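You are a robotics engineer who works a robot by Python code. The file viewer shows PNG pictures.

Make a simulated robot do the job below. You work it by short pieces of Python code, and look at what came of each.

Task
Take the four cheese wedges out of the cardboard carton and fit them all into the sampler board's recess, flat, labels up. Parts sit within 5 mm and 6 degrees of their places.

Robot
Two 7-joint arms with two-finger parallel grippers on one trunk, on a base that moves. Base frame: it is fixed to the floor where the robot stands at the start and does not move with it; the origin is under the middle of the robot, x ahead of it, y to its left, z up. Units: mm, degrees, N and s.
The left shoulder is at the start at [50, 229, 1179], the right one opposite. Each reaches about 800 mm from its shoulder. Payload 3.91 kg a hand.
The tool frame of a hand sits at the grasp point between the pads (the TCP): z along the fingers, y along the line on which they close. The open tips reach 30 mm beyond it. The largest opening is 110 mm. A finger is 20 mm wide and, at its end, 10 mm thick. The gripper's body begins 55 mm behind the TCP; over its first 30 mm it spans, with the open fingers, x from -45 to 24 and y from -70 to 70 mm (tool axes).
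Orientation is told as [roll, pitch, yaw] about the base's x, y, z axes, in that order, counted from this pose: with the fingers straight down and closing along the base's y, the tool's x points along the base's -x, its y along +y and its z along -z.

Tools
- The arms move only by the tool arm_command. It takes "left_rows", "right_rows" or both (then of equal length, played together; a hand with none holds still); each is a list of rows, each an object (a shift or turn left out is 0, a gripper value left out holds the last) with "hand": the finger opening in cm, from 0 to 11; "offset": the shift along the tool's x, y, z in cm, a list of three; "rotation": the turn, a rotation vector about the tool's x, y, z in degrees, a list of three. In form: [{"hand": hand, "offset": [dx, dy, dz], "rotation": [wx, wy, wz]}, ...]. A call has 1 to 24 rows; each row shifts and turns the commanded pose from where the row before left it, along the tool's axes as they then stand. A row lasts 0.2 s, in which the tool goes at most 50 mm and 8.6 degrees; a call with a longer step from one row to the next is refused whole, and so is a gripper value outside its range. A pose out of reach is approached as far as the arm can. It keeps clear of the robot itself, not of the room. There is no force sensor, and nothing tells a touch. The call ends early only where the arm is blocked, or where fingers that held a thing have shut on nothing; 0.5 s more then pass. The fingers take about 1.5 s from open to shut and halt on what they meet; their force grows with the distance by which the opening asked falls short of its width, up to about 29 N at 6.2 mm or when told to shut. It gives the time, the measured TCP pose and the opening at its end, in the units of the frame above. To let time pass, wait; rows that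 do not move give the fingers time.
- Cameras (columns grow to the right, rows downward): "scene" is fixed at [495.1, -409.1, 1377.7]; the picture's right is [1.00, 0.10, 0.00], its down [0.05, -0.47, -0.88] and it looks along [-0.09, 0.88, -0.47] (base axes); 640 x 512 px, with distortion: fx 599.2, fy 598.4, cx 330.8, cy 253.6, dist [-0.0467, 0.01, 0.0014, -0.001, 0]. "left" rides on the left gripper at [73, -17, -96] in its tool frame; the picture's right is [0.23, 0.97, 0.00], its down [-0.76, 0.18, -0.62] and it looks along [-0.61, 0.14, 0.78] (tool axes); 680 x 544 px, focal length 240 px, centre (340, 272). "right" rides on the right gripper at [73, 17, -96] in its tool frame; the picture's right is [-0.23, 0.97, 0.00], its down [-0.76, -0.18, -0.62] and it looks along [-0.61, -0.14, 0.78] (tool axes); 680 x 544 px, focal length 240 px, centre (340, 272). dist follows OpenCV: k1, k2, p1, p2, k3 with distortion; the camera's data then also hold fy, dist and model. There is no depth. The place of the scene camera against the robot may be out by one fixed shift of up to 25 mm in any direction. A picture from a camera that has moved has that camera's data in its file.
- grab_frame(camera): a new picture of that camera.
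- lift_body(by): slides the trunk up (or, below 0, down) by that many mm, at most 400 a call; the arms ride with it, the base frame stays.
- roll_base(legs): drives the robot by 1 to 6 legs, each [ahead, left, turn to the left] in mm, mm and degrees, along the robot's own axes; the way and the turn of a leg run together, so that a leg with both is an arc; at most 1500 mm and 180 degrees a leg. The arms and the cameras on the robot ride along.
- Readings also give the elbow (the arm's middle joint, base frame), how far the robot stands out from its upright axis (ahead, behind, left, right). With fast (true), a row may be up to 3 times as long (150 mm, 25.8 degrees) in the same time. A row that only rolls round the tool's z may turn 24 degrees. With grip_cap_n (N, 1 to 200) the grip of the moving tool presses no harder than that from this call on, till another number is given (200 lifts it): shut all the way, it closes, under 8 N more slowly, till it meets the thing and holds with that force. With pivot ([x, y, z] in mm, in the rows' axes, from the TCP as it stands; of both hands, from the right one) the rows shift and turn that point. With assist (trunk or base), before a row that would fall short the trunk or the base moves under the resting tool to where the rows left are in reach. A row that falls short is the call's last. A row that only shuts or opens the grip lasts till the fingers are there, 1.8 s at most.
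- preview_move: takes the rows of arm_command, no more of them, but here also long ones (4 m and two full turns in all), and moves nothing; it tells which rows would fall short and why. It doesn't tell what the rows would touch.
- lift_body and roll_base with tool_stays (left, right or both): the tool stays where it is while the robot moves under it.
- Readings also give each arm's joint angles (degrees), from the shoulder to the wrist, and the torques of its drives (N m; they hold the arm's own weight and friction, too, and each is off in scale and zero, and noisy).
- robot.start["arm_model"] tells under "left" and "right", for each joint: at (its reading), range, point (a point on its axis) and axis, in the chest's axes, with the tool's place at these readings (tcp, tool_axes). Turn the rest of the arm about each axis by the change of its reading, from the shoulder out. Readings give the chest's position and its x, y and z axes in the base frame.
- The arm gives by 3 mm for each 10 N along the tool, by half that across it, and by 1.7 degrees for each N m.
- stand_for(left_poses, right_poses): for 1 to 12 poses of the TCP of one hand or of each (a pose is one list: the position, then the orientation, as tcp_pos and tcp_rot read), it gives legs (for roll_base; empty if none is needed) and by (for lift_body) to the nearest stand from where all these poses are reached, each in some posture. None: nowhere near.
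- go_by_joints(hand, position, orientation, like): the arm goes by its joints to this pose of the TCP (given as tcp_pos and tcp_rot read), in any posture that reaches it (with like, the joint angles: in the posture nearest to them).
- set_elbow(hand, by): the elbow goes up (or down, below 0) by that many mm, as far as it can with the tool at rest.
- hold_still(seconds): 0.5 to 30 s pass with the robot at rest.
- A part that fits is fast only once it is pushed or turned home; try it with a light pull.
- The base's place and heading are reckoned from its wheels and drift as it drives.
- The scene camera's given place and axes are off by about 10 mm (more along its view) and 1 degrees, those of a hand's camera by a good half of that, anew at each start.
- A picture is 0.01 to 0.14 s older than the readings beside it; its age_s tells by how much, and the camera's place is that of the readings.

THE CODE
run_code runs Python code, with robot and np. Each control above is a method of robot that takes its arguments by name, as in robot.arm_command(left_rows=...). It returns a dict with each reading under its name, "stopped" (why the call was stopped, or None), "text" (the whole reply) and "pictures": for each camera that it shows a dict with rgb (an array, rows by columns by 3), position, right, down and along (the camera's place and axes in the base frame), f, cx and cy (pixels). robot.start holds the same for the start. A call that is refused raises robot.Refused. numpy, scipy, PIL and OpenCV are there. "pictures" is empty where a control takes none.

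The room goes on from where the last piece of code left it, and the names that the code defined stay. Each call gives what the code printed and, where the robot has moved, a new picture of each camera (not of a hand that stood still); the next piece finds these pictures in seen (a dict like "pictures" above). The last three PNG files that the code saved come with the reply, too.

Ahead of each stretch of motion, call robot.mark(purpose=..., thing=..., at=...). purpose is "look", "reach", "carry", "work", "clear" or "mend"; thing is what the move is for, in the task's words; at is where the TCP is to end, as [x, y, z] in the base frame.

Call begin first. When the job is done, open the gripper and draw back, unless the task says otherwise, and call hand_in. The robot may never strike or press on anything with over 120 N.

Request:
begin()

```text
The code runs in /workdir/runs/start0.
time: 0.0
left_tcp_pos: [301.1, 321.1, 1189.6]
left_tcp_rot: [0.0, 0.0, 0.0]
left_gripper_width: 109.9
left_joint angles: [7.8, 125.8, 15.9, 121.3, 132.6, -89.9, 33.9]
left_joint torques: [5.33, 3.91, 4.71, -3.02, -0.02, 0.0, 0.03]
left_elbow: [48.3, 474.7, 1365.8]
right_tcp_pos: [283.3, 53.7, 1182.5]
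right_tcp_rot: [0.1, 0.0, 0.0]
right_gripper_width: 109.8
right_joint angles: [106.6, 2.6, -68.1, 102.3, -68.0, 107.4, -73.6]
right_joint torques: [10.27, 1.52, 5.57, -2.92, -0.21, 0.05, 0.0]
right_elbow: [347.1, -224.2, 1275.7]
trunk travel left (down, up): [-399.0, 104.0]
robot x, y, heading: [1.1, 2.0, -0.2]
stands out: [410.0, 295.0, 552.0, 295.0]
chest position: [0.2, -0.1, 1179.5]
chest axes: [[1.0, 0.0, 0.0], [0.0, 1.0, 0.0], [0.0, 0.0, 1.0]]
at 0 s; pictures: scene, right, left
```

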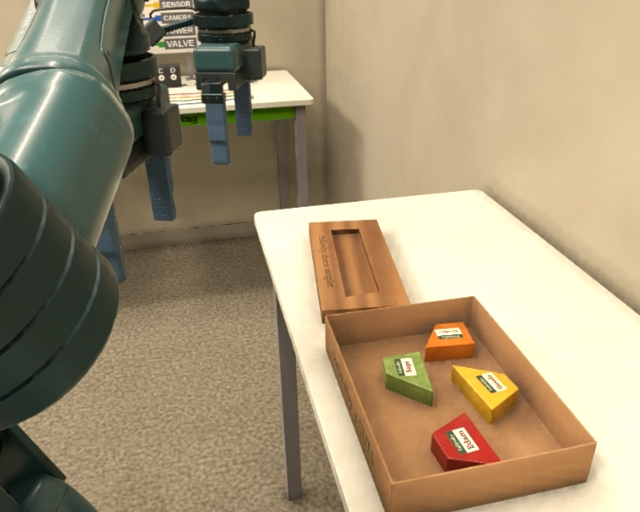

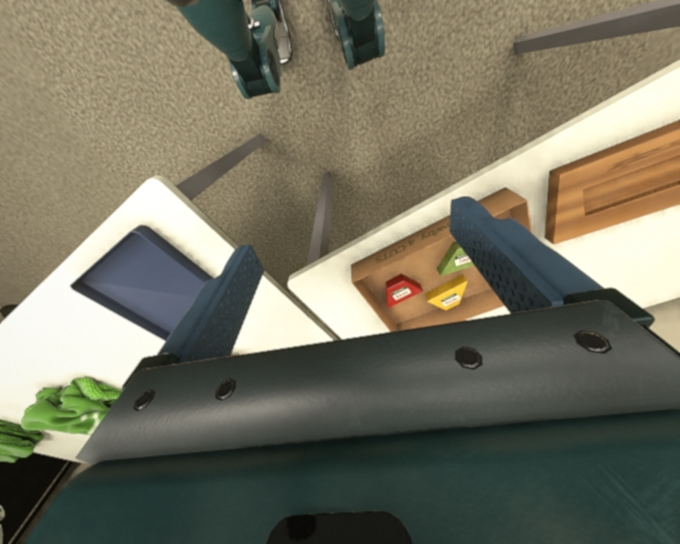

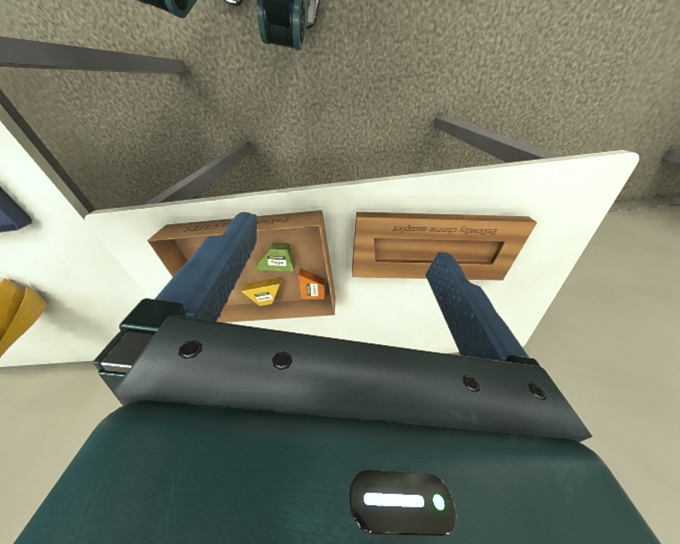

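```python
import cv2, os, json
from PIL import Image
print(os.getcwd())
P=robot.start['pictures']
for k,v in P.items():
    print(k,{a:(b if a!='rgb' else b.shape) for a,b in v.items()})
print({k:v for k,v in robot.start.items() if k not in('pictures','text')})
def crop(img,box,s,name):
    x0,y0,x1,y1=box
    c=cv2.resize(img[y0:y1,x0:x1],None,fx=s,fy=s,interpolation=cv2.INTER_CUBIC)
    Image.fromarray(c).save(name)
crop(P['scene']['rgb'],(360,300,560,490),5,'a.png')
crop(P['scene']['rgb'],(290,205,430,335),7,'b.png')
crop(P['left']['rgb'],(220,190,560,330),4,'c.png')
```

```text
/workdir/runs/start0
scene {'position': array([ 495.1, -409.1, 1377.7]), 'right': array([0.9951, 0.0994, 0.    ]), 'down': array([ 0.0467, -0.4672, -0.8829]), 'along': array([-0.0877,  0.8786, -0.4695]), 'f': 599.2, 'cx': 330.8, 'cy': 253.6, 'fy': 598.4, 'dist': array([-0.0467,  0.01  ,  0.0014, -0.001 ,  0.    ]), 'model': 'radial', 'age_s': 0.05, 'rgb': (512, 640, 3)}
right {'position': array([ 210.1,   71. , 1277.7]), 'right': array([ 2.264e-01,  9.741e-01, -3.000e-04]), 'down': array([ 0.7614, -0.1769,  0.6236]), 'along': array([ 0.6074, -0.1413, -0.7818]), 'f': 239.9, 'cx': 340.0, 'cy': 272.0, 'age_s': 0.046, 'rgb': (544, 680, 3)}
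left {'position': array([ 228. ,  305.5, 1284.3]), 'right': array([-2.282e-01,  9.736e-01,  4.000e-04]), 'down': array([0.7616, 0.1782, 0.6231]), 'along': array([ 0.6066,  0.1425, -0.7822]), 'f': 239.9, 'cx': 340.0, 'cy': 272.0, 'age_s': 0.03, 'rgb': (544, 680, 3)}
{'stopped': None, 'time': 0.0, 'left_tcp_pos': [301.1, 321.1, 1189.6], 'left_tcp_rot': [0.0, 0.0, 0.0], 'left_gripper_width': 109.9, 'left_joint angles': [7.8, 125.8, 15.9, 121.3, 132.6, -89.9, 33.9], 'left_joint torques': [5.33, 3.91, 4.71, -3.02, -0.02, 0.0, 0.03], 'left_elbow': [48.3, 474.7, 1365.8], 'right_tcp_pos': [283.3, 53.7, 1182.5], 'right_tcp_rot': [0.1, 0.0, 0.0], 'right_gripper_width': 109.8, 'right_joint angles': [106.6, 2.6, -68.1, 102.3, -68.0, 107.4, -73.6], 'right_joint torques': [10.27, 1.52, 5.57, -2.92, -0.21, 0.05, 0.0], 'right_elbow': [347.1, -224.2, 1275.7], 'trunk travel left (down, up)': [-399.0, 104.0], 'robot x, y, heading': [1.1, 2.0, -0.2], 'stands out': [410.0, 295.0, 552.0, 295.0], 'chest position': [0.2, -0.1, 1179.5], 'chest axes': [[1.0, 0.0, 0.0], [0.0, 1.0, 0.0], [0.0, 0.0, 1.0]], 'arm_model': {'left': {'at': [7.84, 125.78, 15.89, 121.3, 132.64, -89.94, 33.94], 'range': [[-66.0, 170.0], [-23.0, 147.0], [-147.0, 147.0], [2.0, 144.0], [-164.0, 164.0], [-115.0, 115.0], [-172.0, 172.0]], 'point': [[50.0, 164.6, 0.0], [50.0, 229.0, 0.0], [42.6, 304.4, 53.9], [43.7, 477.3, 186.6], [131.6, 435.9, 200.1], [300.8, 322.0, 199.9], [300.9, 322.0, 144.9]], 'axis': [[0.0, -1.0, 0.0], [0.9907, 0.0, 0.1364], [0.0798, -0.8112, -0.5793], [0.3777, 0.5624, -0.7356], [-0.8297, 0.5583, 0.0008], [-0.5583, -0.8297, 0.0], [-0.0002, 0.0001, 1.0]], 'slides': [False, False, False, False, False, False, False], 'tcp': [300.9, 322.0, 9.9], 'tool_axes': [[-1.0, -0.0001, -0.0002], [-0.0001, 1.0, -0.0001],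 [0.0002, -0.0001, -1.0]]}, 'right': {'at': [106.64, 2.57, -68.14, 102.28, -67.98, 107.41, -73.65], 'range': [[-66.0, 170.0], [-23.0, 147.0], [-147.0, 147.0], [2.0, 144.0], [-164.0, 164.0], [-115.0, 115.0], [-172.0, 172.0]], 'point': [[50.0, -164.6, 0.0], [50.0, -229.0, 0.0], [139.0, -233.2, 26.6], [345.4, -224.4, 96.1], [338.0, -133.4, 132.0], [283.2, 53.4, 193.0], [283.2, 53.4, 138.0]], 'axis': [[0.0, -1.0, 0.0], [0.2864, 0.0, -0.9581], [0.9571, -0.0448, 0.2861], [-0.2818, -0.3719, 0.8845], [-0.2688, 0.9155, 0.2993], [-0.9595, -0.2817, -0.0002], [0.0002, 0.0001, -1.0]], 'slides': [False, False, False, False, False, False, False], 'tcp': [283.2, 53.4, 3.0], 'tool_axes': [[-1.0, -0.0001, -0.0002], [-0.0001, 1.0, 0.0001], [0.0002, 0.0001, -1.0]]}}}
at 0 s; pictures: a.png, b.png, c.png
```

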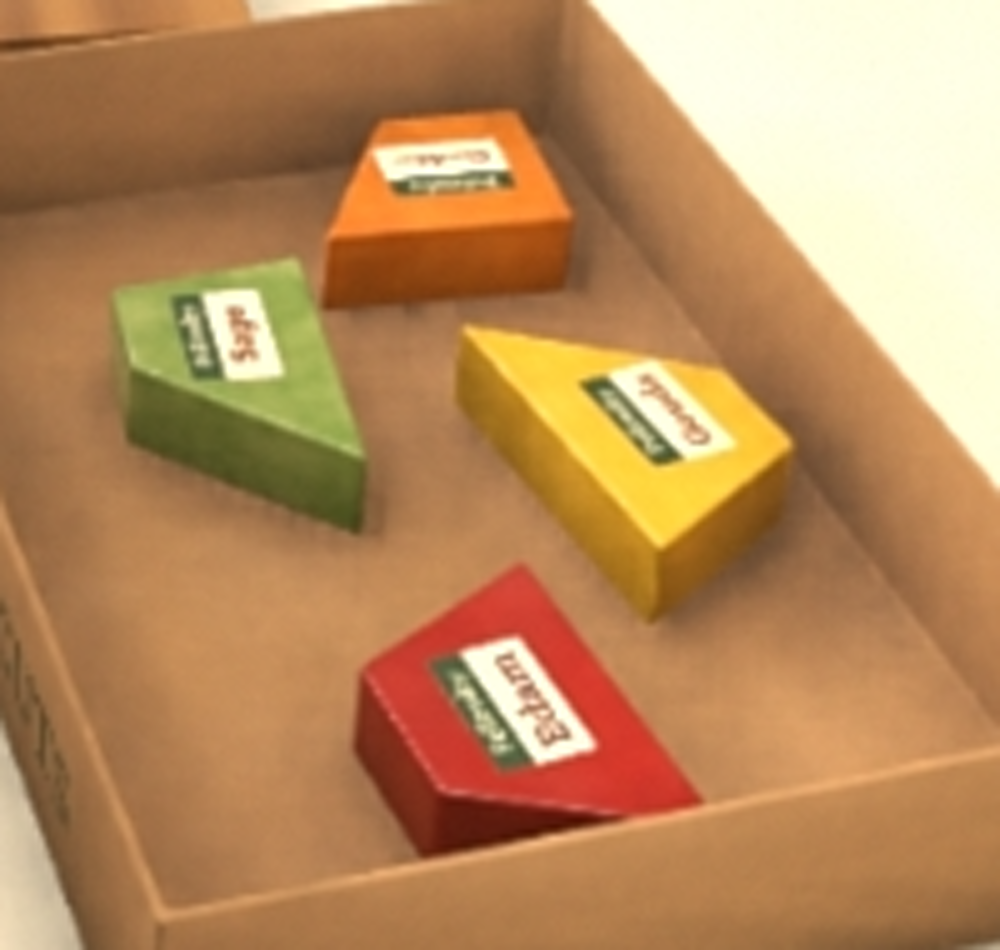

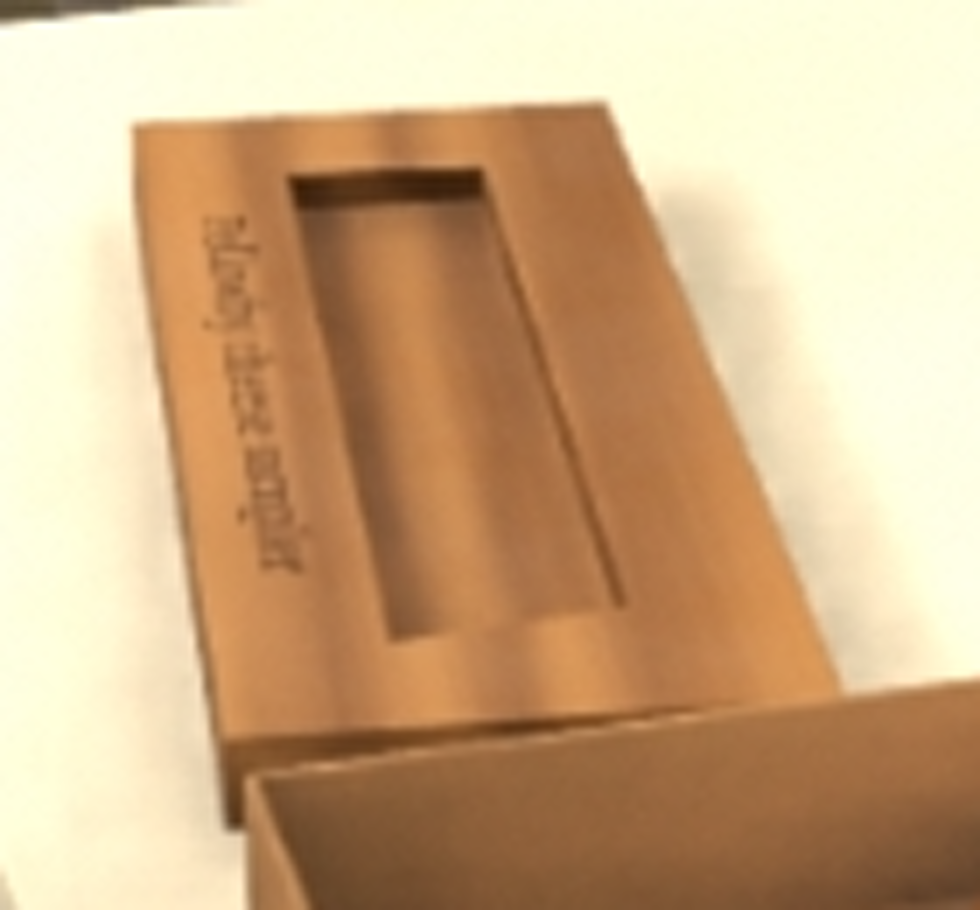

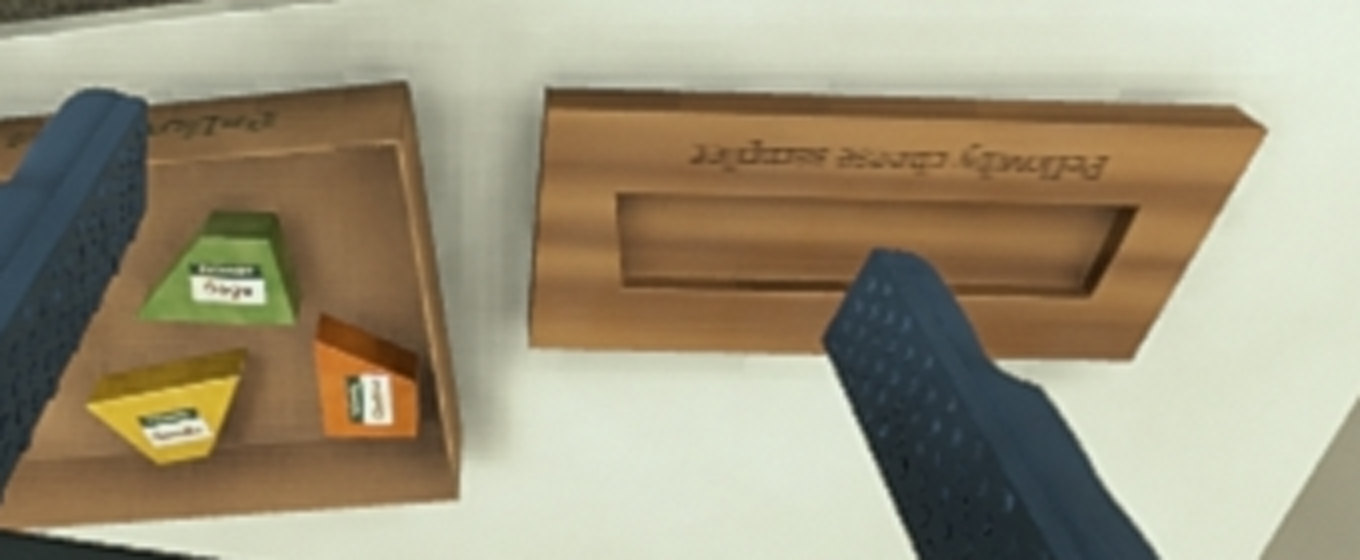

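```python
def cam_R(c): return np.array([c['right'],c['down'],c['along']],float)
def ray(c,uv):
    K=np.array([[c['f'],0,c['cx']],[0,c.get('fy',c['f']),c['cy']],[0,0,1]])
    d=np.array(c.get('dist',np.zeros(5)),float)
    p=cv2.undistortPoints(np.array([[uv]],float),K,d)[0,0]
    v=cam_R(c).T@np.array([p[0],p[1],1.]); return np.array(c['position'],float),v/np.linalg.norm(v)
def proj(c,X):
    X=np.atleast_2d(np.array(X,float)); q=(X-np.array(c['position']))@cam_R(c).T
    x=q[:,0]/q[:,2]; y=q[:,1]/q[:,2]
    if 'dist' in c:
        k1,k2,p1,p2,k3=c['dist']; r2=x*x+y*y; g=1+k1*r2+k2*r2*r2+k3*r2**3
        x,y=x*g+2*p1*x*y+p2*(r2+2*x*x), y*g+p1*(r2+2*y*y)+2*p2*x*y
    return np.c_[c['f']*x+c['cx'],c.get('fy',c['f'])*y+c['cy']]
def onz(c,uv,z):
    o,v=ray(c,uv); return o+v*(z-o[2])/v[2]
def tri(obs):
    A=np.zeros((3,3));b=np.zeros(3);rs=[ray(c,uv) for c,uv in obs]
    for o,v in rs:
        M=np.eye(3)-np.outer(v,v);A+=M;b+=M@o
    X=np.linalg.solve(A,b)
    return X,[round(float(np.linalg.norm(np.cross(X-o,v))),1) for o,v in rs]
def un(p,off,s): return ((p[0]+.5)/s-.5+off[0],(p[1]+.5)/s-.5+off[1])
A=lambda *p:un(p,(360,300),5); B=lambda *p:un(p,(290,205),7); C=lambda *p:un(p,(220,190),4)
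np.set_printoptions(precision=1,suppress=True,linewidth=160)
pairs={'b_fl':(B(133,124),C(1267,130)),'b_fr':(B(607,100),C(1133,359)),'b_nl':(B(222,742),C(546,107)),'b_nl_bot':(B(226,830),C(547,88)),
'r_fl':(B(289,176),C(1140,206)),'r_fr':(B(484,167),C(1091,296)),'r_nr':(B(628,605),C(622,287)),'r_nl':(B(390,642),C(616,193)),
'g1':(A(112,293),C(272,238)),'g2':(A(297,258),C(295,324)),'g3':(A(366,457),C(139,320)),'g4':(A(130,366),C(207,238)),
'y1':(A(464,325),C(240,373)),'y2':(A(725,368),C(208,456)),'y3':(A(795,443),C(160,464)),'y4':(A(660,549),C(87,404)),
'o1':(A(328,237),C(316,338)),'o2':(A(574,212),C(326,436)),'o3':(A(517,110),C(416,436)),'o4':(A(380,120),C(417,381))}
for k,(a,b) in pairs.items():
    print(k,*tri([(P['scene'],a),(P['left'],b)]))
crop(P['right']['rgb'],(340,170,560,340),5,'a.png')
crop(P['right']['rgb'],(530,110,680,260),6,'b.png')
crop(P['scene']['rgb'],(310,280,610,512),4,'c.png')
```

```text
b_fl [342.9 723.7 852.2] [10.1, 10.1]
b_fr [482.6 745.8 858.1] [10.4, 10.4]
b_nl [408.9 377.7 860.5] [8.6, 8.6]
b_nl_bot [409.9 379.8 835.4] [9.1, 9.1]
r_fl [393.3 687.8 855.2] [10.4, 10.4]
r_fr [448.9 696.3 857.1] [10.3, 10.3]
r_nr [497.7 444.  863.5] [9.6, 9.6]
r_nl [443.7 423.1 862.4] [9.8, 9.8]
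g1 [507.  259.3 867.1] [9.2, 9.2]
g2 [557.7 277.2 870.1] [9.3, 9.3]
g3 [573.3 194.7 870.5] [9.7, 9.7]
g4 [513.  227.1 868.5] [9.7, 9.7]
y1 [601.2 251.1 869.9] [8.5, 8.5]
y2 [668.9 237.6 872.6] [9.4, 9.4]
y3 [682.7 209.4 872.3] [9.6, 9.6]
y4 [643.  166.7 871.3] [9.3, 9.3]
o1 [566.5 289.6 868.6] [8.9, 8.9]
o2 [636.5 304.7 872.1] [9.3, 9.3]
o3 [625.2 356.8 871.1] [9.4, 9.4]
o4 [584.1 349.5 869.2] [9.1, 9.1]
at 0 s; pictures: a.png, b.png, c.png
```

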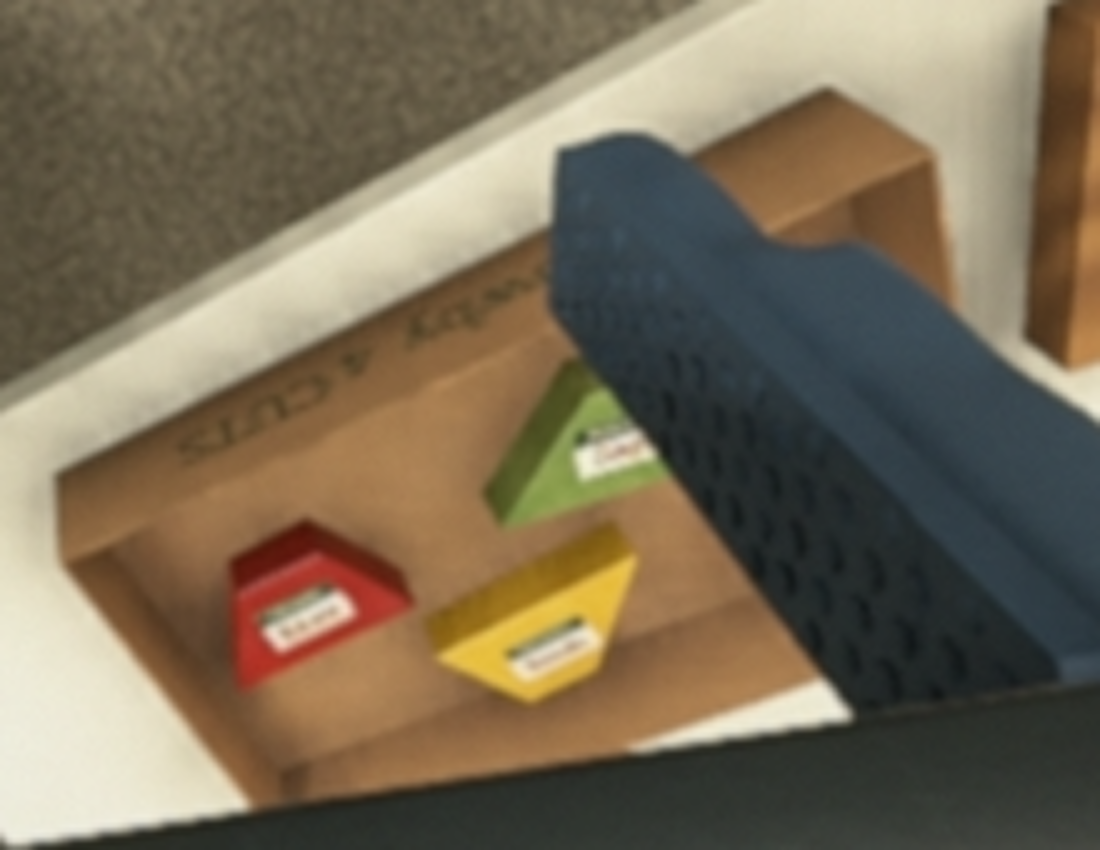

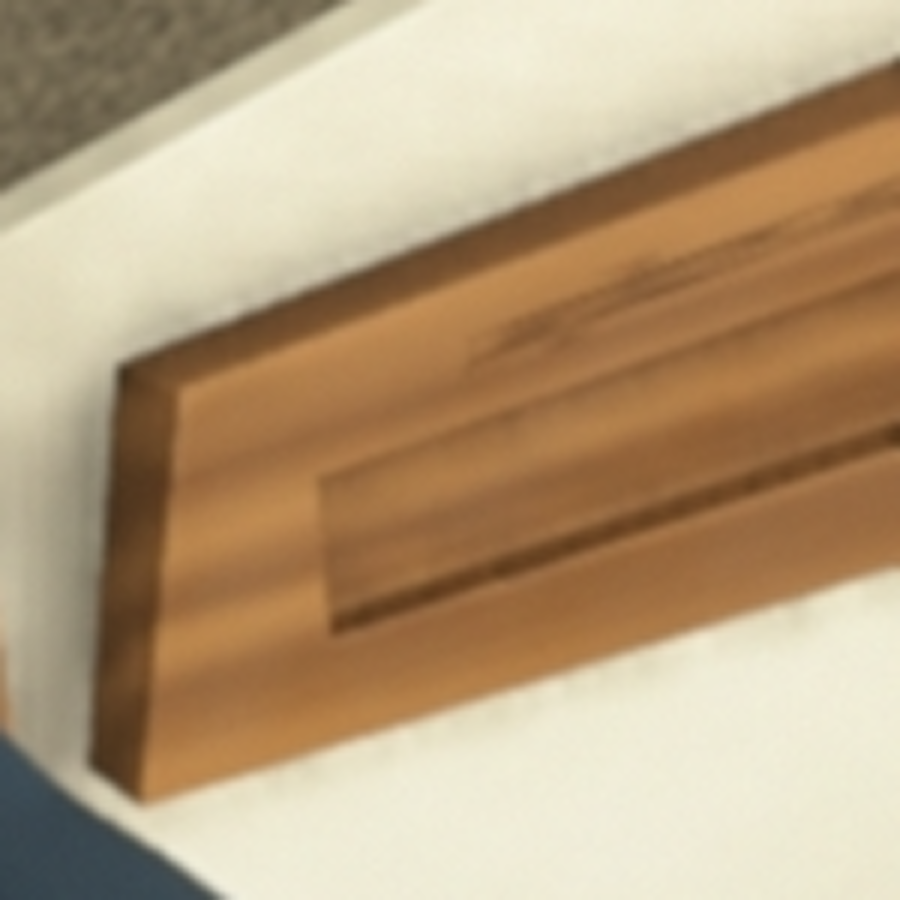

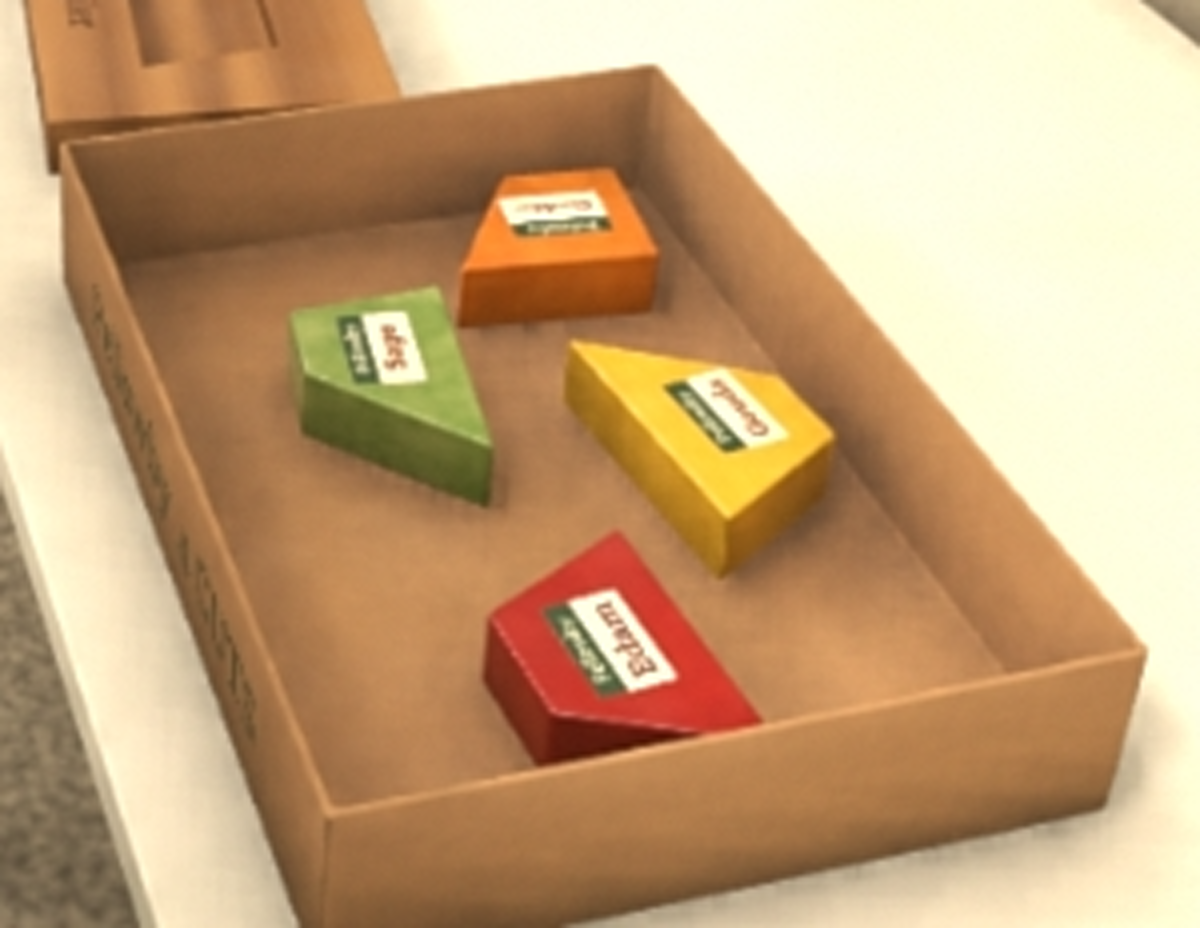

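```python
from scipy.optimize import least_squares
from scipy.spatial.transform import Rotation as Ro
RA=lambda *p:un(p,(340,170),5); RB=lambda *p:un(p,(530,110),6); SC=lambda *p:un(p,(310,280),4)
obs=[]
for k,(a,b) in pairs.items():
    obs+= [('scene',k,a),('left',k,b)]
obs+=[('scene','e1',A(522,563)),('scene','e2',A(362,673)),('scene','e3',A(441,791)),
('right','e1',RA(415,604)),('right','e2',RA(320,550)),('right','e3',RA(237,588)),('right','e4',RA(241,690)),
('right','y4',RA(438,657)),('right','y1',RA(637,558)),('right','y2',RA(598,672)),('right','y3',RA(531,704)),('right','g3',RA(507,529)),
('right','c_fl_bot',RA(829,86)),('right','c_fl',RA(934,155)),('right','c_nl_bot',RA(57,476)),('right','c_nl',RA(65,566)),
('right','b_nl',RB(180,391)),('right','b_nl_bot',RB(119,366)),('right','b_nr',RB(143,806)),('right','b_nr_bot',RB(88,768)),('right','r_nl',RB(317,479)),('right','r_nr',RB(333,637)),
('left','b_nr',C(530,346)),('left','b_fl_bot',C(1237,106)),
('scene','c_fl',SC(62,143)),('scene','c_fr',SC(655,65)),('scene','c_nr',SC(1144,648)),('scene','c_nl',SC(329,814)),('scene','c_fl_bot',SC(65,280)),('scene','c_nr_bot',SC(1105,806)),
('left','c_fl_bot',C(406,81)),('left','c_fl',C(398,143)),('left','c_fr',C(459,498)),
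('scene','o1_bot',A(324,306)),('scene','o2_bot',A(568,287)),('scene','g3_bot',A(360,530)),('scene','g4_bot',A(128,440)),('scene','y4_bot',A(652,620)),('scene','y1_bot',A(457,395)),('scene','e2_bot',A(355,745)),
('scene','r_fr_bot',B(483,197))]
names=sorted({o[1].replace('_bot','') for o in obs})
def adj(c,d):
    c2=dict(c);R=cam_R(c); R2=Ro.from_rotvec(np.radians(d[3:6])).as_matrix().T@R
    c2['right'],c2['down'],c2['along']=R2; c2['position']=np.array(c['position'])+R.T@d[:3]; return c2
def zof(n,z):
    bot=n.endswith('_bot')
    if n[0]=='b': return z[0] if bot else z[1]
    if n[0]=='r': return z[5] if bot else z[1]
    if n[0]=='c': return z[0] if bot else z[2]
    return z[4] if bot else z[3]
z0=[835,860,890,868,840,848]
x0=[np.zeros(18),z0]
for n in names:
    o=[o for o in obs if o[1]==n][0]; x0.append(onz(P[o[0]],o[2],zof(n,z0))[:2])
x0=np.concatenate(x0)
def res(x):
    cs={k:adj(P[k],x[6*i:6*i+6]) for i,k in enumerate(['scene','left','right'])}
    z=x[18:24];pts=dict(zip(names,x[24:].reshape(-1,2)));r=[]
    for c,n,uv in obs:
        r+=list((proj(cs[c],[*pts[n.replace('_bot','')],zof(n,z)])[0]-uv)/0.5)
    r+=list(x[:3]/14)+list(x[3:6]/0.7)+list(x[6:9]/3.5)+list(x[9:12]/.4)+list(x[12:15]/3.5)+list(x[15:18]/.4)
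    return np.array(r)
s=least_squares(res,x0);x=s.x
np.set_printoptions(precision=2)
print(s.cost,len(s.fun));print(x[:18].reshape(3,6));print('table,boardtop,cartontop,wedgetop,cartonfloor,recessfloor',x[18:24])
sd=np.sqrt(np.diag(np.linalg.inv(s.jac.T@s.jac)));print(sd[:28])
pts=dict(zip(names,x[24:].reshape(-1,2)));ba0=x.copy()
for n in names: print(n,pts[n])
def desc(q):
    q=np.array(q);e=np.roll(q,-1,0)-q
    print('  len',np.linalg.norm(e,axis=1),'dir',np.degrees(np.arctan2(e[:,1],e[:,0])),'ang',[round(float(np.degrees(np.arccos(-e[i]@e[i-1]/np.linalg.norm(e[i])/np.linalg.norm(e[i-1])))),1) for i in range(4)])
for w in 'gyoe': print(w);desc([pts[w+str(i)] for i in (1,2,3,4)])
for w in 'rbc': print(w);desc([pts[w+'_'+i] for i in ('nl','nr','fr','fl')])
```

```text
38.01426151493992 180
[[ 13.79 -14.85   2.25   0.56  -0.64   0.71]
 [  1.08  -2.02  -5.35   0.06  -0.     0.12]
 [  0.4    1.02   5.52   0.45  -0.3    0.25]]
table,boardtop,cartontop,wedgetop,cartonfloor,recessfloor [857.84 882.4  916.75 886.09 861.93 872.48]
[ 5.69  5.23  9.87  0.17  0.27  0.2   3.22  2.85  2.6   0.28  0.26  0.24  2.97  2.79  2.61  0.24  0.27  0.23  7.43  7.08  6.56  7.    7.35  7.37  4.12  9.76
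  5.62 10.32]
b_fl [338.99 707.18]
b_fr [475.85 734.93]
b_nl [404.24 379.7 ]
b_nr [541.28 407.53]
c_fl [417.61 314.63]
c_fr [633.95 386.93]
c_nl [517.56  21.68]
c_nr [733.33  93.89]
e1 [602.69 163.28]
e2 [562.71 124.48]
e3 [578.1   88.63]
e4 [638.51  82.52]
g1 [501.02 263.09]
g2 [551.84 281.39]
g3 [567.24 200.12]
g4 [507.04 231.34]
o1 [560.65 292.64]
o2 [630.66 308.05]
o3 [619.06 359.63]
o4 [577.89 351.77]
r_fl [388.2  675.36]
r_fr [442.67 685.7 ]
r_nl [438.32 423.17]
r_nr [491.53 444.63]
y1 [595.57 255.2 ]
y2 [662.93 242.36]
y3 [676.42 213.66]
y4 [637.09 171.95]
g
  len [54.01 82.72 67.82 32.32] dir [ 19.8  -79.26 152.59 100.74] ang [99.1, 80.9, 51.9, 128.1]
y
  len [68.56 31.71 57.33 93.02] dir [ -10.79  -64.8  -133.33  116.5 ] ang [52.7, 126.0, 111.5, 69.8]
o
  len [71.69 52.87 41.91 61.59] dir [  12.41  102.68 -169.18 -106.25] ang [61.3, 89.7, 91.9, 117.1]
e
  len [55.71 39.01 60.72 88.35] dir [-135.86  -66.75   -5.78  113.92] ang [69.8, 110.9, 119.0, 60.3]
r
  len [ 57.37 245.97  55.44 257.12] dir [  21.97  101.46 -169.25  -78.76] ang [79.3, 100.5, 90.7, 89.5]
b
  len [139.84 333.88 139.65 333.92] dir [  11.48  101.3  -168.54  -78.73] ang [89.8, 90.2, 89.8, 90.2]
c
  len [227.53 309.44 228.1  309.53] dir [  18.5   108.73 -161.52  -71.16] ang [90.3, 89.8, 90.3, 89.6]
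at 0 s; pictures: none, as the robot has not moved
```

```python
def grab(cam,n=6):
    fr=[robot.grab_frame(camera=cam) for _ in range(n)]
    c=dict(fr[-1]['pictures'][cam]); st=np.array([f['pictures'][cam]['rgb'] for f in fr],float)
    c['img']=st.mean(0); c['rgb']=np.clip(c['img']+.5,0,255).astype(np.uint8); c['sd']=st.std(0).mean()
    c['allpos']=np.array([f['pictures'][cam]['position'] for f in fr]); c['reply']={k:v for k,v in fr[-1].items() if k!='pictures'}
    return c
V0={k:grab(k) for k in ('scene','left','right')}
for k,v in V0.items(): print(k,v['sd'],v['allpos'][[0,-1]])
print(V0['left']['reply'])
picks=[[530,252,905,0,0,-79.2],[646,216,905,0,0,-63.5],[594,117,905,0,0,-66.1],[603,330,905,0,0,12.4]]
places=[[460,460,916,0,0,101.3],[448,520,916,0,0,101.3],[435,585,916,0,0,101.3],[421,655,916,0,0,101.3]]
r=robot.stand_for(left_poses=picks+places+[[646,216,990,0,0,-63.5]]);print(r['text'])
crop(V0['left']['rgb'],(90,190,290,380),5,'a.png')
crop(V0['left']['rgb'],(400,230,580,400),5,'b.png')
crop(V0['scene']['rgb'],(80,0,300,290),4,'c.png')
```

```text
scene 0.6832292911331095 [[ 495.1 -409.1 1377.7]
 [ 495.1 -409.1 1377.7]]
left 2.0599861652460727 [[ 228.   305.5 1284.3]
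 [ 228.   305.5 1284.3]]
right 2.787474800251983 [[ 210.1   71.  1277.7]
 [ 210.1   71.  1277.7]]
{'stopped': None, 'text': 'taken', 'taken': ''}
legs: [[150.0, 0.0, 0.0]]
by: 0.0
at 0 s; pictures: scene, a.png, b.png, c.png
```

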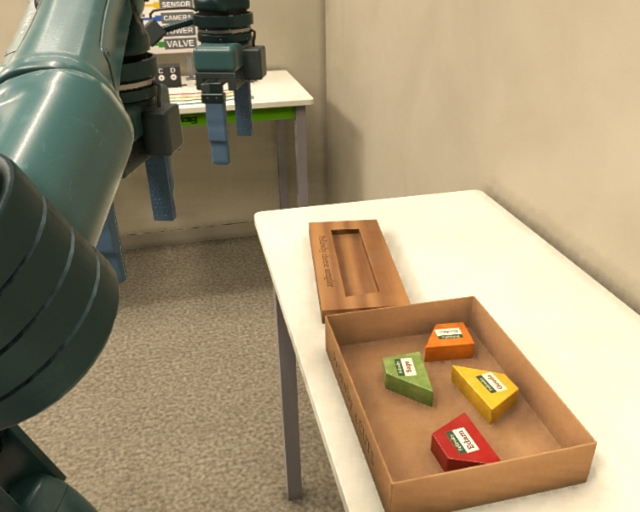

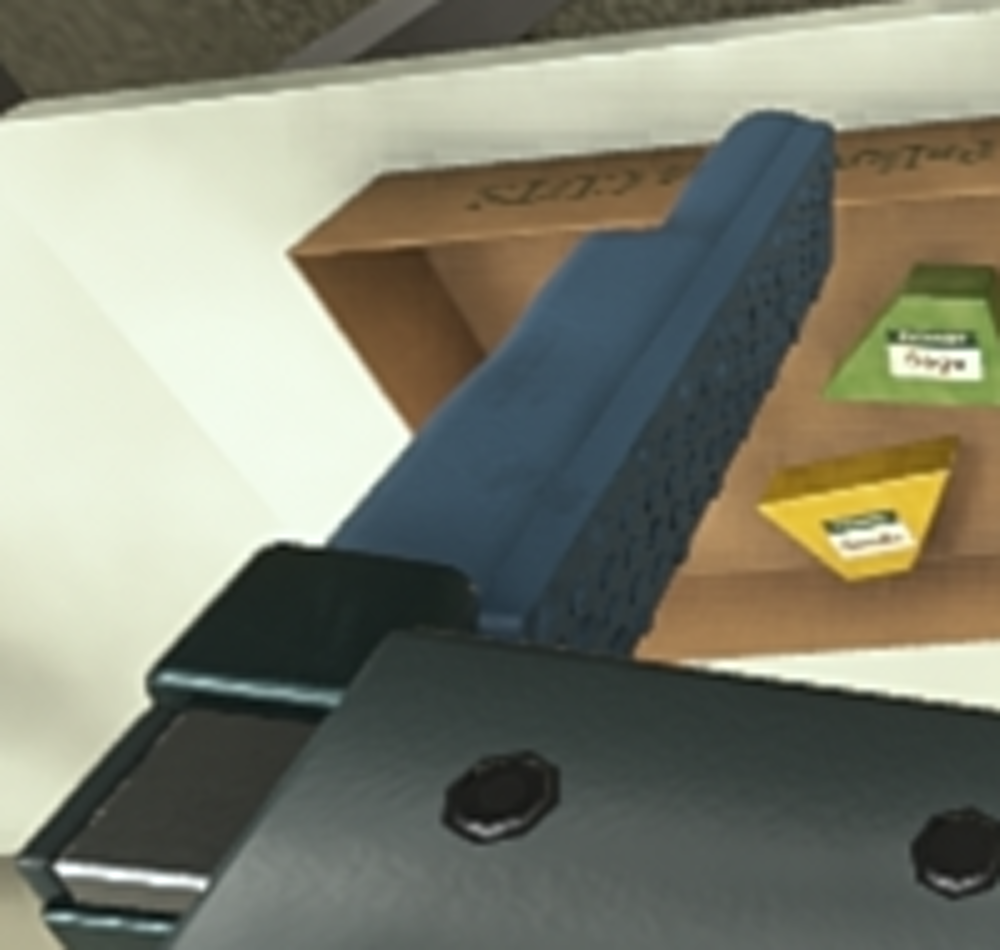

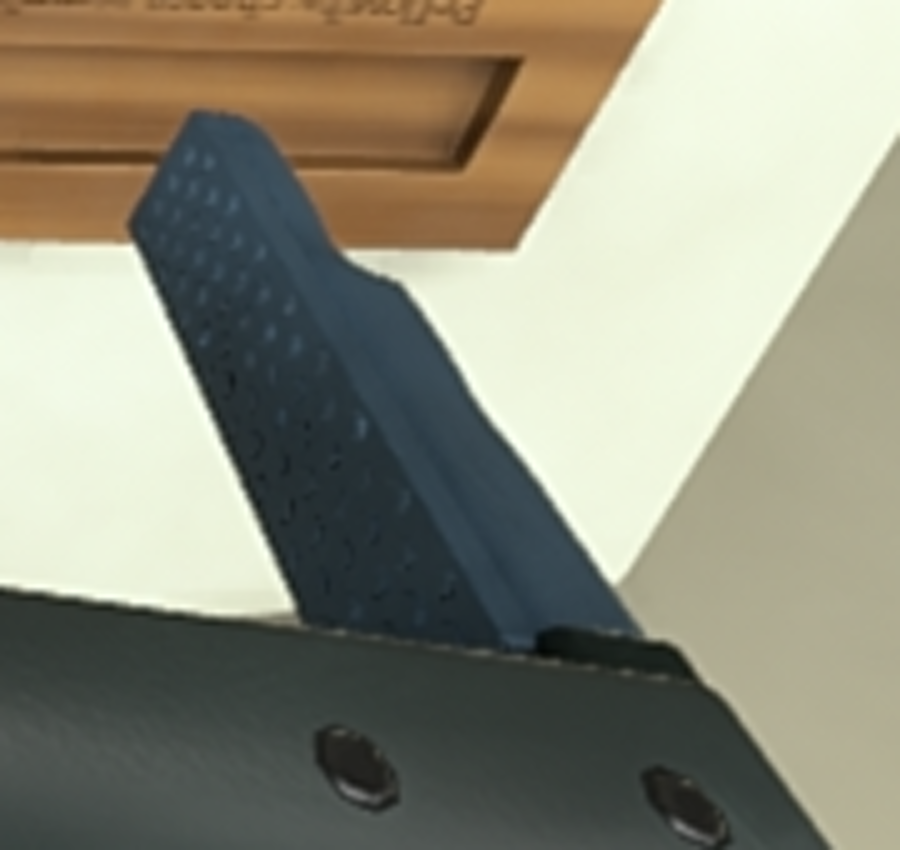

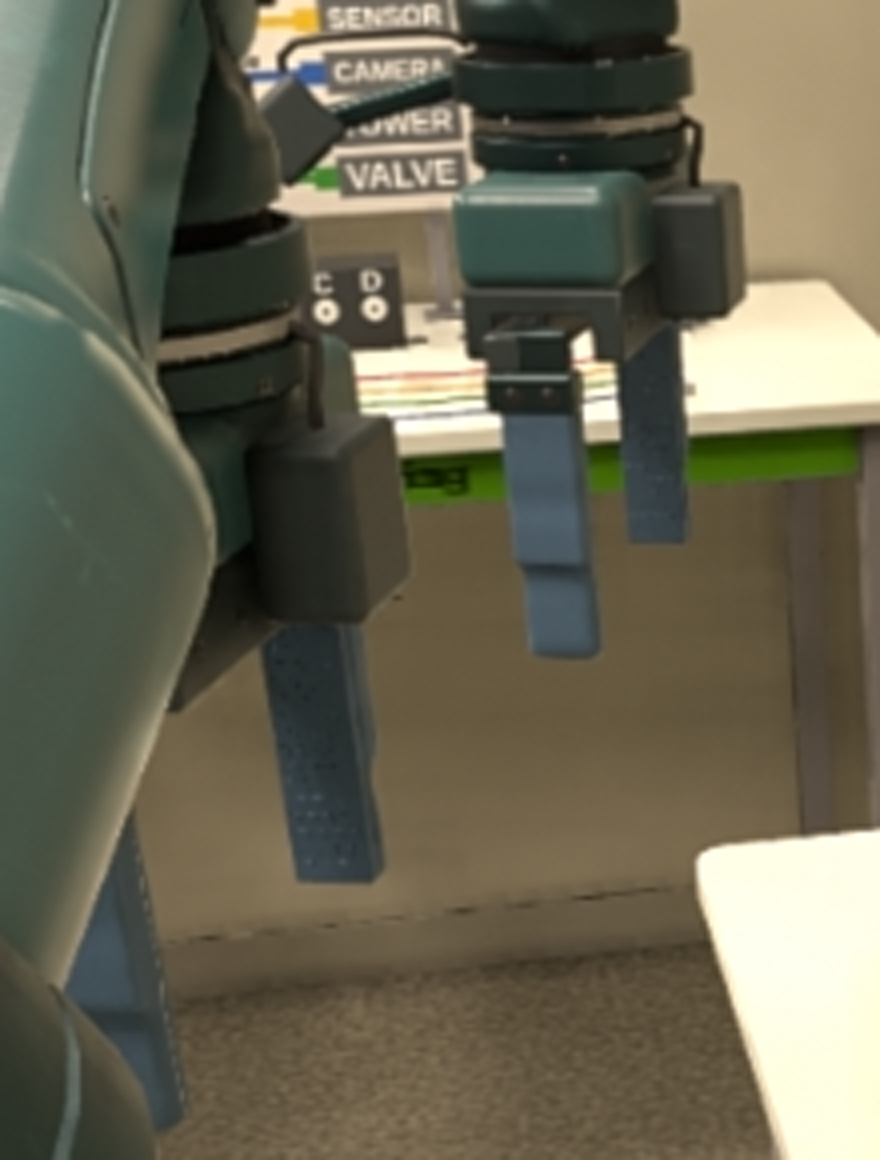

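```python
R0=np.diag([-1.,1,-1])
def Rtool(rpy): return Ro.from_euler('xyz',rpy,degrees=True).as_matrix()@R0
cT=dict(position=np.array([73,-17,-95.6]),right=np.array([0.228,0.9737,0]),down=np.array([-0.7615,0.178,-0.6232]),along=np.array([-0.6068,0.142,0.782]),f=239.9,cx=340.,cy=272.)
def onx(c,uv,x):
    o,v=ray(c,uv); return o+v*(x-o[0])/v[0]
FA=lambda *p:un(p,(90,190),5); FB=lambda *p:un(p,(400,230),5)
for p in [(833,127),(525,620),(760,112),(735,125),(667,228),(590,236),(510,340),(440,410),(330,545)]: print(p,onx(cT,FA(*p),10))
print(onx(cT,FA(832,260),-10))
for p in [(195,112),(505,640),(255,125),(337,255),(402,285),(480,410),(640,635)]: print(p,onx(cT,FB(*p),10))
print(onx(cT,FB(130,228),-10))
print(proj(cT,[[10,-55,30],[-10,-55,30],[10,55,30],[-10,55,30]]),FA(833,127),FA(832,260),FB(195,112),FB(130,228))
cs={k:adj(P[k],ba0[6*i:6*i+6]) for i,k in enumerate(['scene','left','right'])}
print('table',onz(cs['left'],(85,216),858),onz(cs['left'],(640,154),858),onz(cs['scene'],(254,212),858))
print('legs',onz(cs['left'],(248,146),0),onz(cs['left'],(437,122),0),onz(cs['left'],(183,66),0),onz(cs['right'],(327,176),0),onz(cs['right'],(262,140),0))
print('table2',onz(cs['right'],(158,177),858),onz(cs['right'],(0,322),858),onz(cs['right'],(335,340),858))
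print('wheels',onz(cs['right'],(262,95),50),onz(cs['right'],(365,62),50))
def rows_to(p0,R0_,p1,R1_,n,hand=None):
    rows=[];rv=Ro.from_matrix(R0_.T@R1_).as_rotvec()/n;R=R0_.copy()
    for i in range(n):
        row={'offset':list(R.T@(np.array(p1)-p0)/n/10),'rotation':list(np.degrees(rv))}
        if hand is not None: row['hand']=hand
        rows.append(row);R=R@Ro.from_rotvec(rv).as_matrix()
    return rows
p0=np.array(robot.start['left_tcp_pos'])
for q in picks+places:
    r=robot.preview_move(left_rows=rows_to(p0,Rtool([0,0,0]),q[:3],Rtool(q[3:]),14));print(q,r['text'])
```

```text
(833, 127) [ 10.   -46.96  20.31]
(525, 620) [ 10.   -46.97 -47.19]
(760, 112) [ 10.   -54.3   20.28]
(735, 125) [ 10.   -55.59  16.59]
(667, 228) [ 10.   -54.74  -3.63]
(590, 236) [ 10.   -59.77  -6.98]
(510, 340) [ 10.   -59.26 -22.08]
(440, 410) [ 10.   -59.9  -30.68]
(330, 545) [ 10.   -59.66 -43.77]
[-10.   -48.15  25.49]
(195, 112) [10.   56.89 21.26]
(505, 640) [ 10.    57.41 -47.03]
(255, 125) [10.   64.56 21.13]
(337, 255) [10.   64.46 -2.38]
(402, 285) [10.   70.34 -5.47]
(480, 410) [ 10.    69.53 -22.42]
(640, 635) [ 10.    70.33 -44.78]
[-10.    59.21  24.29]
[[245.97 204.15]
 [246.3  235.42]
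 [431.17 243.4 ]
 [417.32 268.6 ]] (256.2, 215.0) (256.0, 241.6) (438.6, 252.0) (425.6, 275.2)
table [ 531.63 -125.83  858.  ] [202.14 808.29 858.  ] [201.09 807.77 858.  ]
legs [561.62 -70.12   0.  ] [263.92 773.31   0.  ] [ 319.8  -326.01    0.  ] [561.24 -83.32   0.  ] [ 331.5  -337.97    0.  ]
table2 [ 263.04 -257.03  858.  ] [ 487.02 -920.41  858.  ] [766.86 -77.11 858.  ]
wheels [ 174.93 -251.65   50.  ] [172.61 177.33  50.  ]
[530, 252, 905, 0, 0, -79.2] left hand would fall short: row 14 (row 14: joint 1, 2 at its end (1 is at the shoulder); short by 18.0 mm and 4.0 degrees; another posture of the arm reaches the last pose; with assist the robot looks for a place from which the rows are in reach)
[646, 216, 905, 0, 0, -63.5] left hand would fall short: row 11, 12, 13, 14 (row 11: joint 1, 2 at its end (1 is at the shoulder); short by 32.0 mm and 4.0 degrees; another posture of the arm reaches the last pose; with assist the robot looks for a place from which the rows are in reach)
[594, 117, 905, 0, 0, -66.1] left hand would fall short: row 10, 11, 12, 13, 14 (row 10: joint 1, 2 at its end (1 is at the shoulder); short by 12.0 mm and 2.0 degrees; another posture of the arm reaches the last pose; with assist the robot looks for a place from which the rows are in reach)
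[603, 330, 905, 0, 0, 12.4] left hand would fall short: row 13, 14 (row 13: joint 1, 2 at its end (1 is at the shoulder); short by 27.0 mm and 1.0 degrees; another posture of the arm reaches the last pose; with assist the robot looks for a place from which the rows are in reach)
[460, 460, 916, 0, 0, 101.3] every row is in reach
[448, 520, 916, 0, 0, 101.3] every row is in reach
[435, 585, 916, 0, 0, 101.3] every row is in reach
[421, 655, 916, 0, 0, 101.3] every row is in reach
at 0 s; pictures: scene
```

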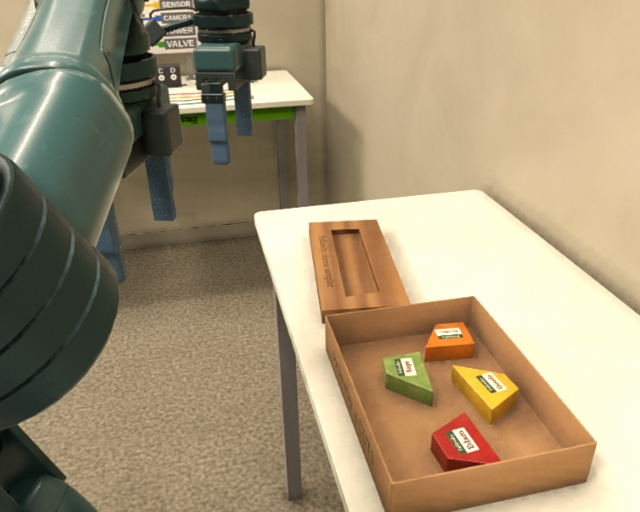

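```python
for q in picks+places+[[646,216,990,0,0,-63.5]]:
    print(q,robot.stand_for(left_poses=[q])['text'].replace('\n','; '))
AM=robot.start['arm_model']['left']
def fk(q,pts_out=False):
    T=np.eye(4);out=[]
    for i in range(7):
        a=np.array(AM['axis'][i]);a=a/np.linalg.norm(a);p=np.array(AM['point'][i]);R=Ro.from_rotvec(a*np.radians(q[i]-AM['at'][i])).as_matrix()
        out.append(T[:3,:3]@p+T[:3,3])
        M=np.eye(4);M[:3,:3]=R;M[:3,3]=p-R@p;T=T@M
    pos=T[:3,:3]@np.array(AM['tcp'])+T[:3,3];R=T[:3,:3]@np.array(AM['tool_axes']).T
    return (pos,R,out) if pts_out else (pos,R)
for e in (2,10,20,30,40):
    q=list(AM['at']);q[3]=e;o=fk(q,True)[2];print(e,np.linalg.norm(o[5]-o[1]))
def Rz(a): return Ro.from_euler('z',a,degrees=True).as_matrix()
def test_stand(bx,by,h,dz):
    def tf(q): return Rz(-h)@(np.array(q[:3])-[bx,by,dz]),Rtool([0,0,q[5]-h]),q[5]-h
    out=[]
    for idx in ([0,1],[2,3]):
        p,R,y=p0,Rtool([0,0,0]),0;rows=[]
        for i in idx:
            up=lambda q:[q[0],q[1],990,0,0,q[5]]
            mid=[(picks[i][0]+places[i][0])/2,(picks[i][1]+places[i][1])/2,990,0,0,(picks[i][5]+101.3)/2]
            for q in (up(picks[i]),picks[i],up(picks[i]),mid,up(places[i]),places[i],up(places[i])):
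                p1,R1,y1=tf(q);rows+=rows_to(p,R,p1,R1,1);p,R=p1,R1
        out.append(robot.preview_move(left_rows=rows)['text'][:170])
    print((bx,by,h,dz),out)
for st in [(150,0,0,0),(150,0,0,-100),(20,50,-25,0),(20,50,-35,0),(50,50,-30,0),(80,30,-25,0),(20,50,-25,-100)]: test_stand(*st)
```

```text
[530, 252, 905, 0, 0, -79.2] legs: []; by: 0.0
[646, 216, 905, 0, 0, -63.5] legs: [[150.0, 0.0, 0.0]]; by: 0.0
[594, 117, 905, 0, 0, -66.1] legs: [[75.0, 0.0, 0.0]]; by: 0.0
[603, 330, 905, 0, 0, 12.4] legs: [[75.0, 75.0, 0.0]]; by: 0.0
[460, 460, 916, 0, 0, 101.3] legs: []; by: 0.0
[448, 520, 916, 0, 0, 101.3] legs: [[75.0, 0.0, 0.0]]; by: 0.0
[435, 585, 916, 0, 0, 101.3] legs: [[75.0, 0.0, 0.0]]; by: 0.0
[421, 655, 916, 0, 0, 101.3] legs: [[75.0, 75.0, 0.0]]; by: 0.0
[646, 216, 990, 0, 0, -63.5] legs: [[150.0, 0.0, 0.0]]; by: 0.0
2 610.6195559658311
10 611.1763595436413
20 607.6873169125199
30 599.5746782895588
40 586.9002383435082
(150, 0, 0, 0) ['left hand would fall short: row 9 (row 9: joint 1, 2 at its end (1 is at the shoulder); short by 22.0 mm and 0.0 degrees; another posture of the arm reaches the last pose', 'left hand would fall short: row 1, 2, 3 (row 1: joint 1, 2 at its end (1 is at the shoulder); short by 18.0 mm and 4.0 degrees; another posture of the arm reaches the las']
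(150, 0, 0, -100) ['every row is in reach', 'left hand would fall short: row 2, 3 (row 2: joint 1, 2 at its end (1 is at the shoulder); short by 54.0 mm and 0.0 degrees; another posture of the arm reaches the last p']
(20, 50, -25, 0) ['every row is in reach', 'every row is in reach']
(20, 50, -35, 0) ['every row is in reach', 'every row is in reach']
(50, 50, -30, 0) ['every row is in reach', 'every row is in reach']
(80, 30, -25, 0) ['every row is in reach', 'every row is in reach']
(20, 50, -25, -100) ['every row is in reach', 'every row is in reach']
at 0 s; pictures: scene
```

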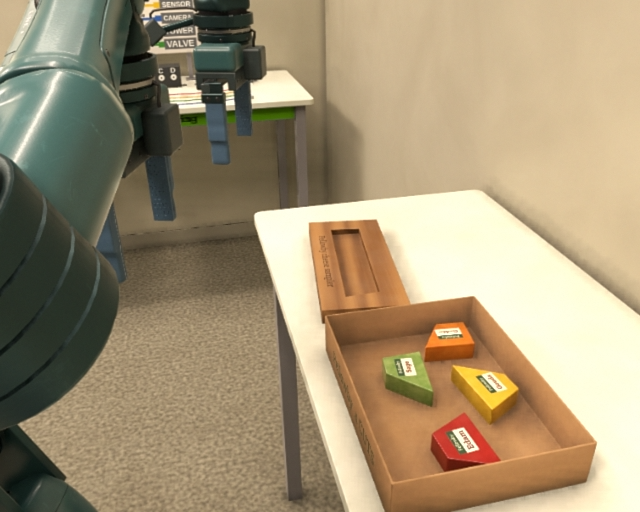

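```python
from scipy.optimize import minimize
rng=np.array(AM['range'])
def margin(p,R):
    def eq(x):
        a,b=fk(x[:7]*57.3);return np.r_[(a-p)/300,Ro.from_matrix(b.T@R).as_rotvec()]
    def iq(x): return np.r_[x[:7]-rng[:,0]/57.3-x[7],rng[:,1]/57.3-x[:7]-x[7]]
    s=minimize(lambda x:-x[7],np.r_[np.array([-30,125,15,80,130,-80,0])/57.3,0],constraints=[{'type':'eq','fun':eq},{'type':'ineq','fun':iq}],method='SLSQP',options={'maxiter':25,'ftol':1e-3})
    return round(s.x[7]*57.3)
for bx,by,h,dz in [(50,50,-30,0),(40,80,-30,0),(50,50,-25,0),(40,80,-35,0)]:
    print((bx,by,h,dz),[margin(Rz(-h)@(np.array(q[:3])-[bx,by,dz+1179.5]),Rtool([0,0,q[5]-h])) for q in picks+[places[0],places[3]]],
      proj(cs['scene'],[Rz(h)@np.array(a)+[bx,by,dz] for a in ([347,-224,1276],[328,54,1250],[283,109,1150])]).round().tolist())
crop(V0['right']['rgb'],(150,0,450,200),3,'a.png')
```

```text
(50, 50, -30, 0) [23, 18, 12, 43, 21, 22] [[-649.0, 463.0], [155.0, 200.0], [191.0, 282.0]]
(40, 80, -30, 0) [25, 13, 8, 41, 23, 21] [[-514.0, 384.0], [157.0, 183.0], [191.0, 264.0]]
(50, 50, -25, 0) [26, 11, 6, 30, 28, 26] [[-453.0, 420.0], [183.0, 185.0], [204.0, 266.0]]
(40, 80, -35, 0) [22, 21, 14, 41, 16, -277] [[-690.0, 414.0], [124.0, 197.0], [175.0, 279.0]]
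at 0 s; pictures: a.png
```

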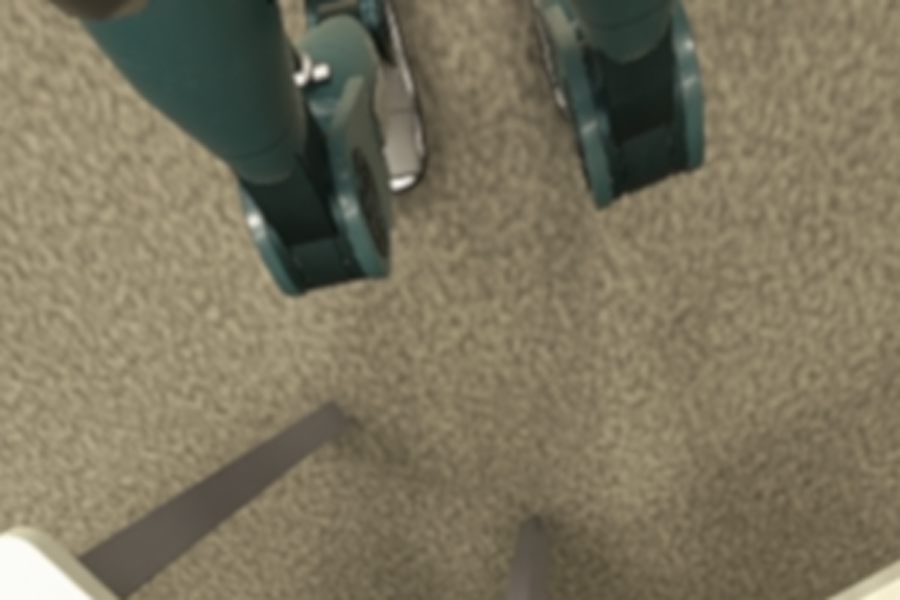

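```python
robot.mark(purpose='reach',thing='green cheese wedge',at=[480,153,1190])
r=robot.roll_base(legs=[[42,54,-32]]);print(r['text'])
last=r
V1={k:grab(k) for k in ('scene','left','right')}
S1={k:v for k,v in r.items() if k!='pictures'}
print({a:b for a,b in V1['left'].items() if a in('position','right','down','along')})
```

```text
time: 2.0
left_tcp_pos: [479.2, 155.8, 1189.0]
left_tcp_rot: [0.0, -0.1, -31.5]
left_gripper_width: 109.9
left_joint angles: [7.8, 125.8, 15.9, 121.3, 132.7, -90.0, 33.9]
left_joint torques: [6.24, 3.82, 4.53, -2.92, -0.04, 0.04, 0.09]
left_elbow: [343.0, 424.8, 1364.6]
right_tcp_pos: [324.6, -64.0, 1182.6]
right_tcp_rot: [0.0, 0.0, -31.6]
right_gripper_width: 109.8
right_joint angles: [106.6, 2.6, -68.1, 102.3, -68.0, 107.4, -73.6]
right_joint torques: [10.58, 1.3, 5.53, -2.86, -0.23, 0.07, 0.02]
right_elbow: [232.5, -330.6, 1275.9]
trunk travel left (down, up): [-399.0, 104.0]
robot x, y, heading: [55.6, 39.1, -31.6]
stands out: [409.0, 295.0, 552.0, 295.0]
chest position: [55.6, 39.5, 1180.5]
chest axes: [[0.8515, -0.5244, 0.0002], [0.5244, 0.8515, -0.0001], [-0.0002, 0.0002, 1.0]]
{'position': array([ 409.4,  180.5, 1284. ]), 'right': array([0.32, 0.95, 0.  ]), 'down': array([ 0.74, -0.25,  0.62]), 'along': array([ 0.59, -0.2 , -0.78])}
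at 2 s; pictures: scene, right, left
```

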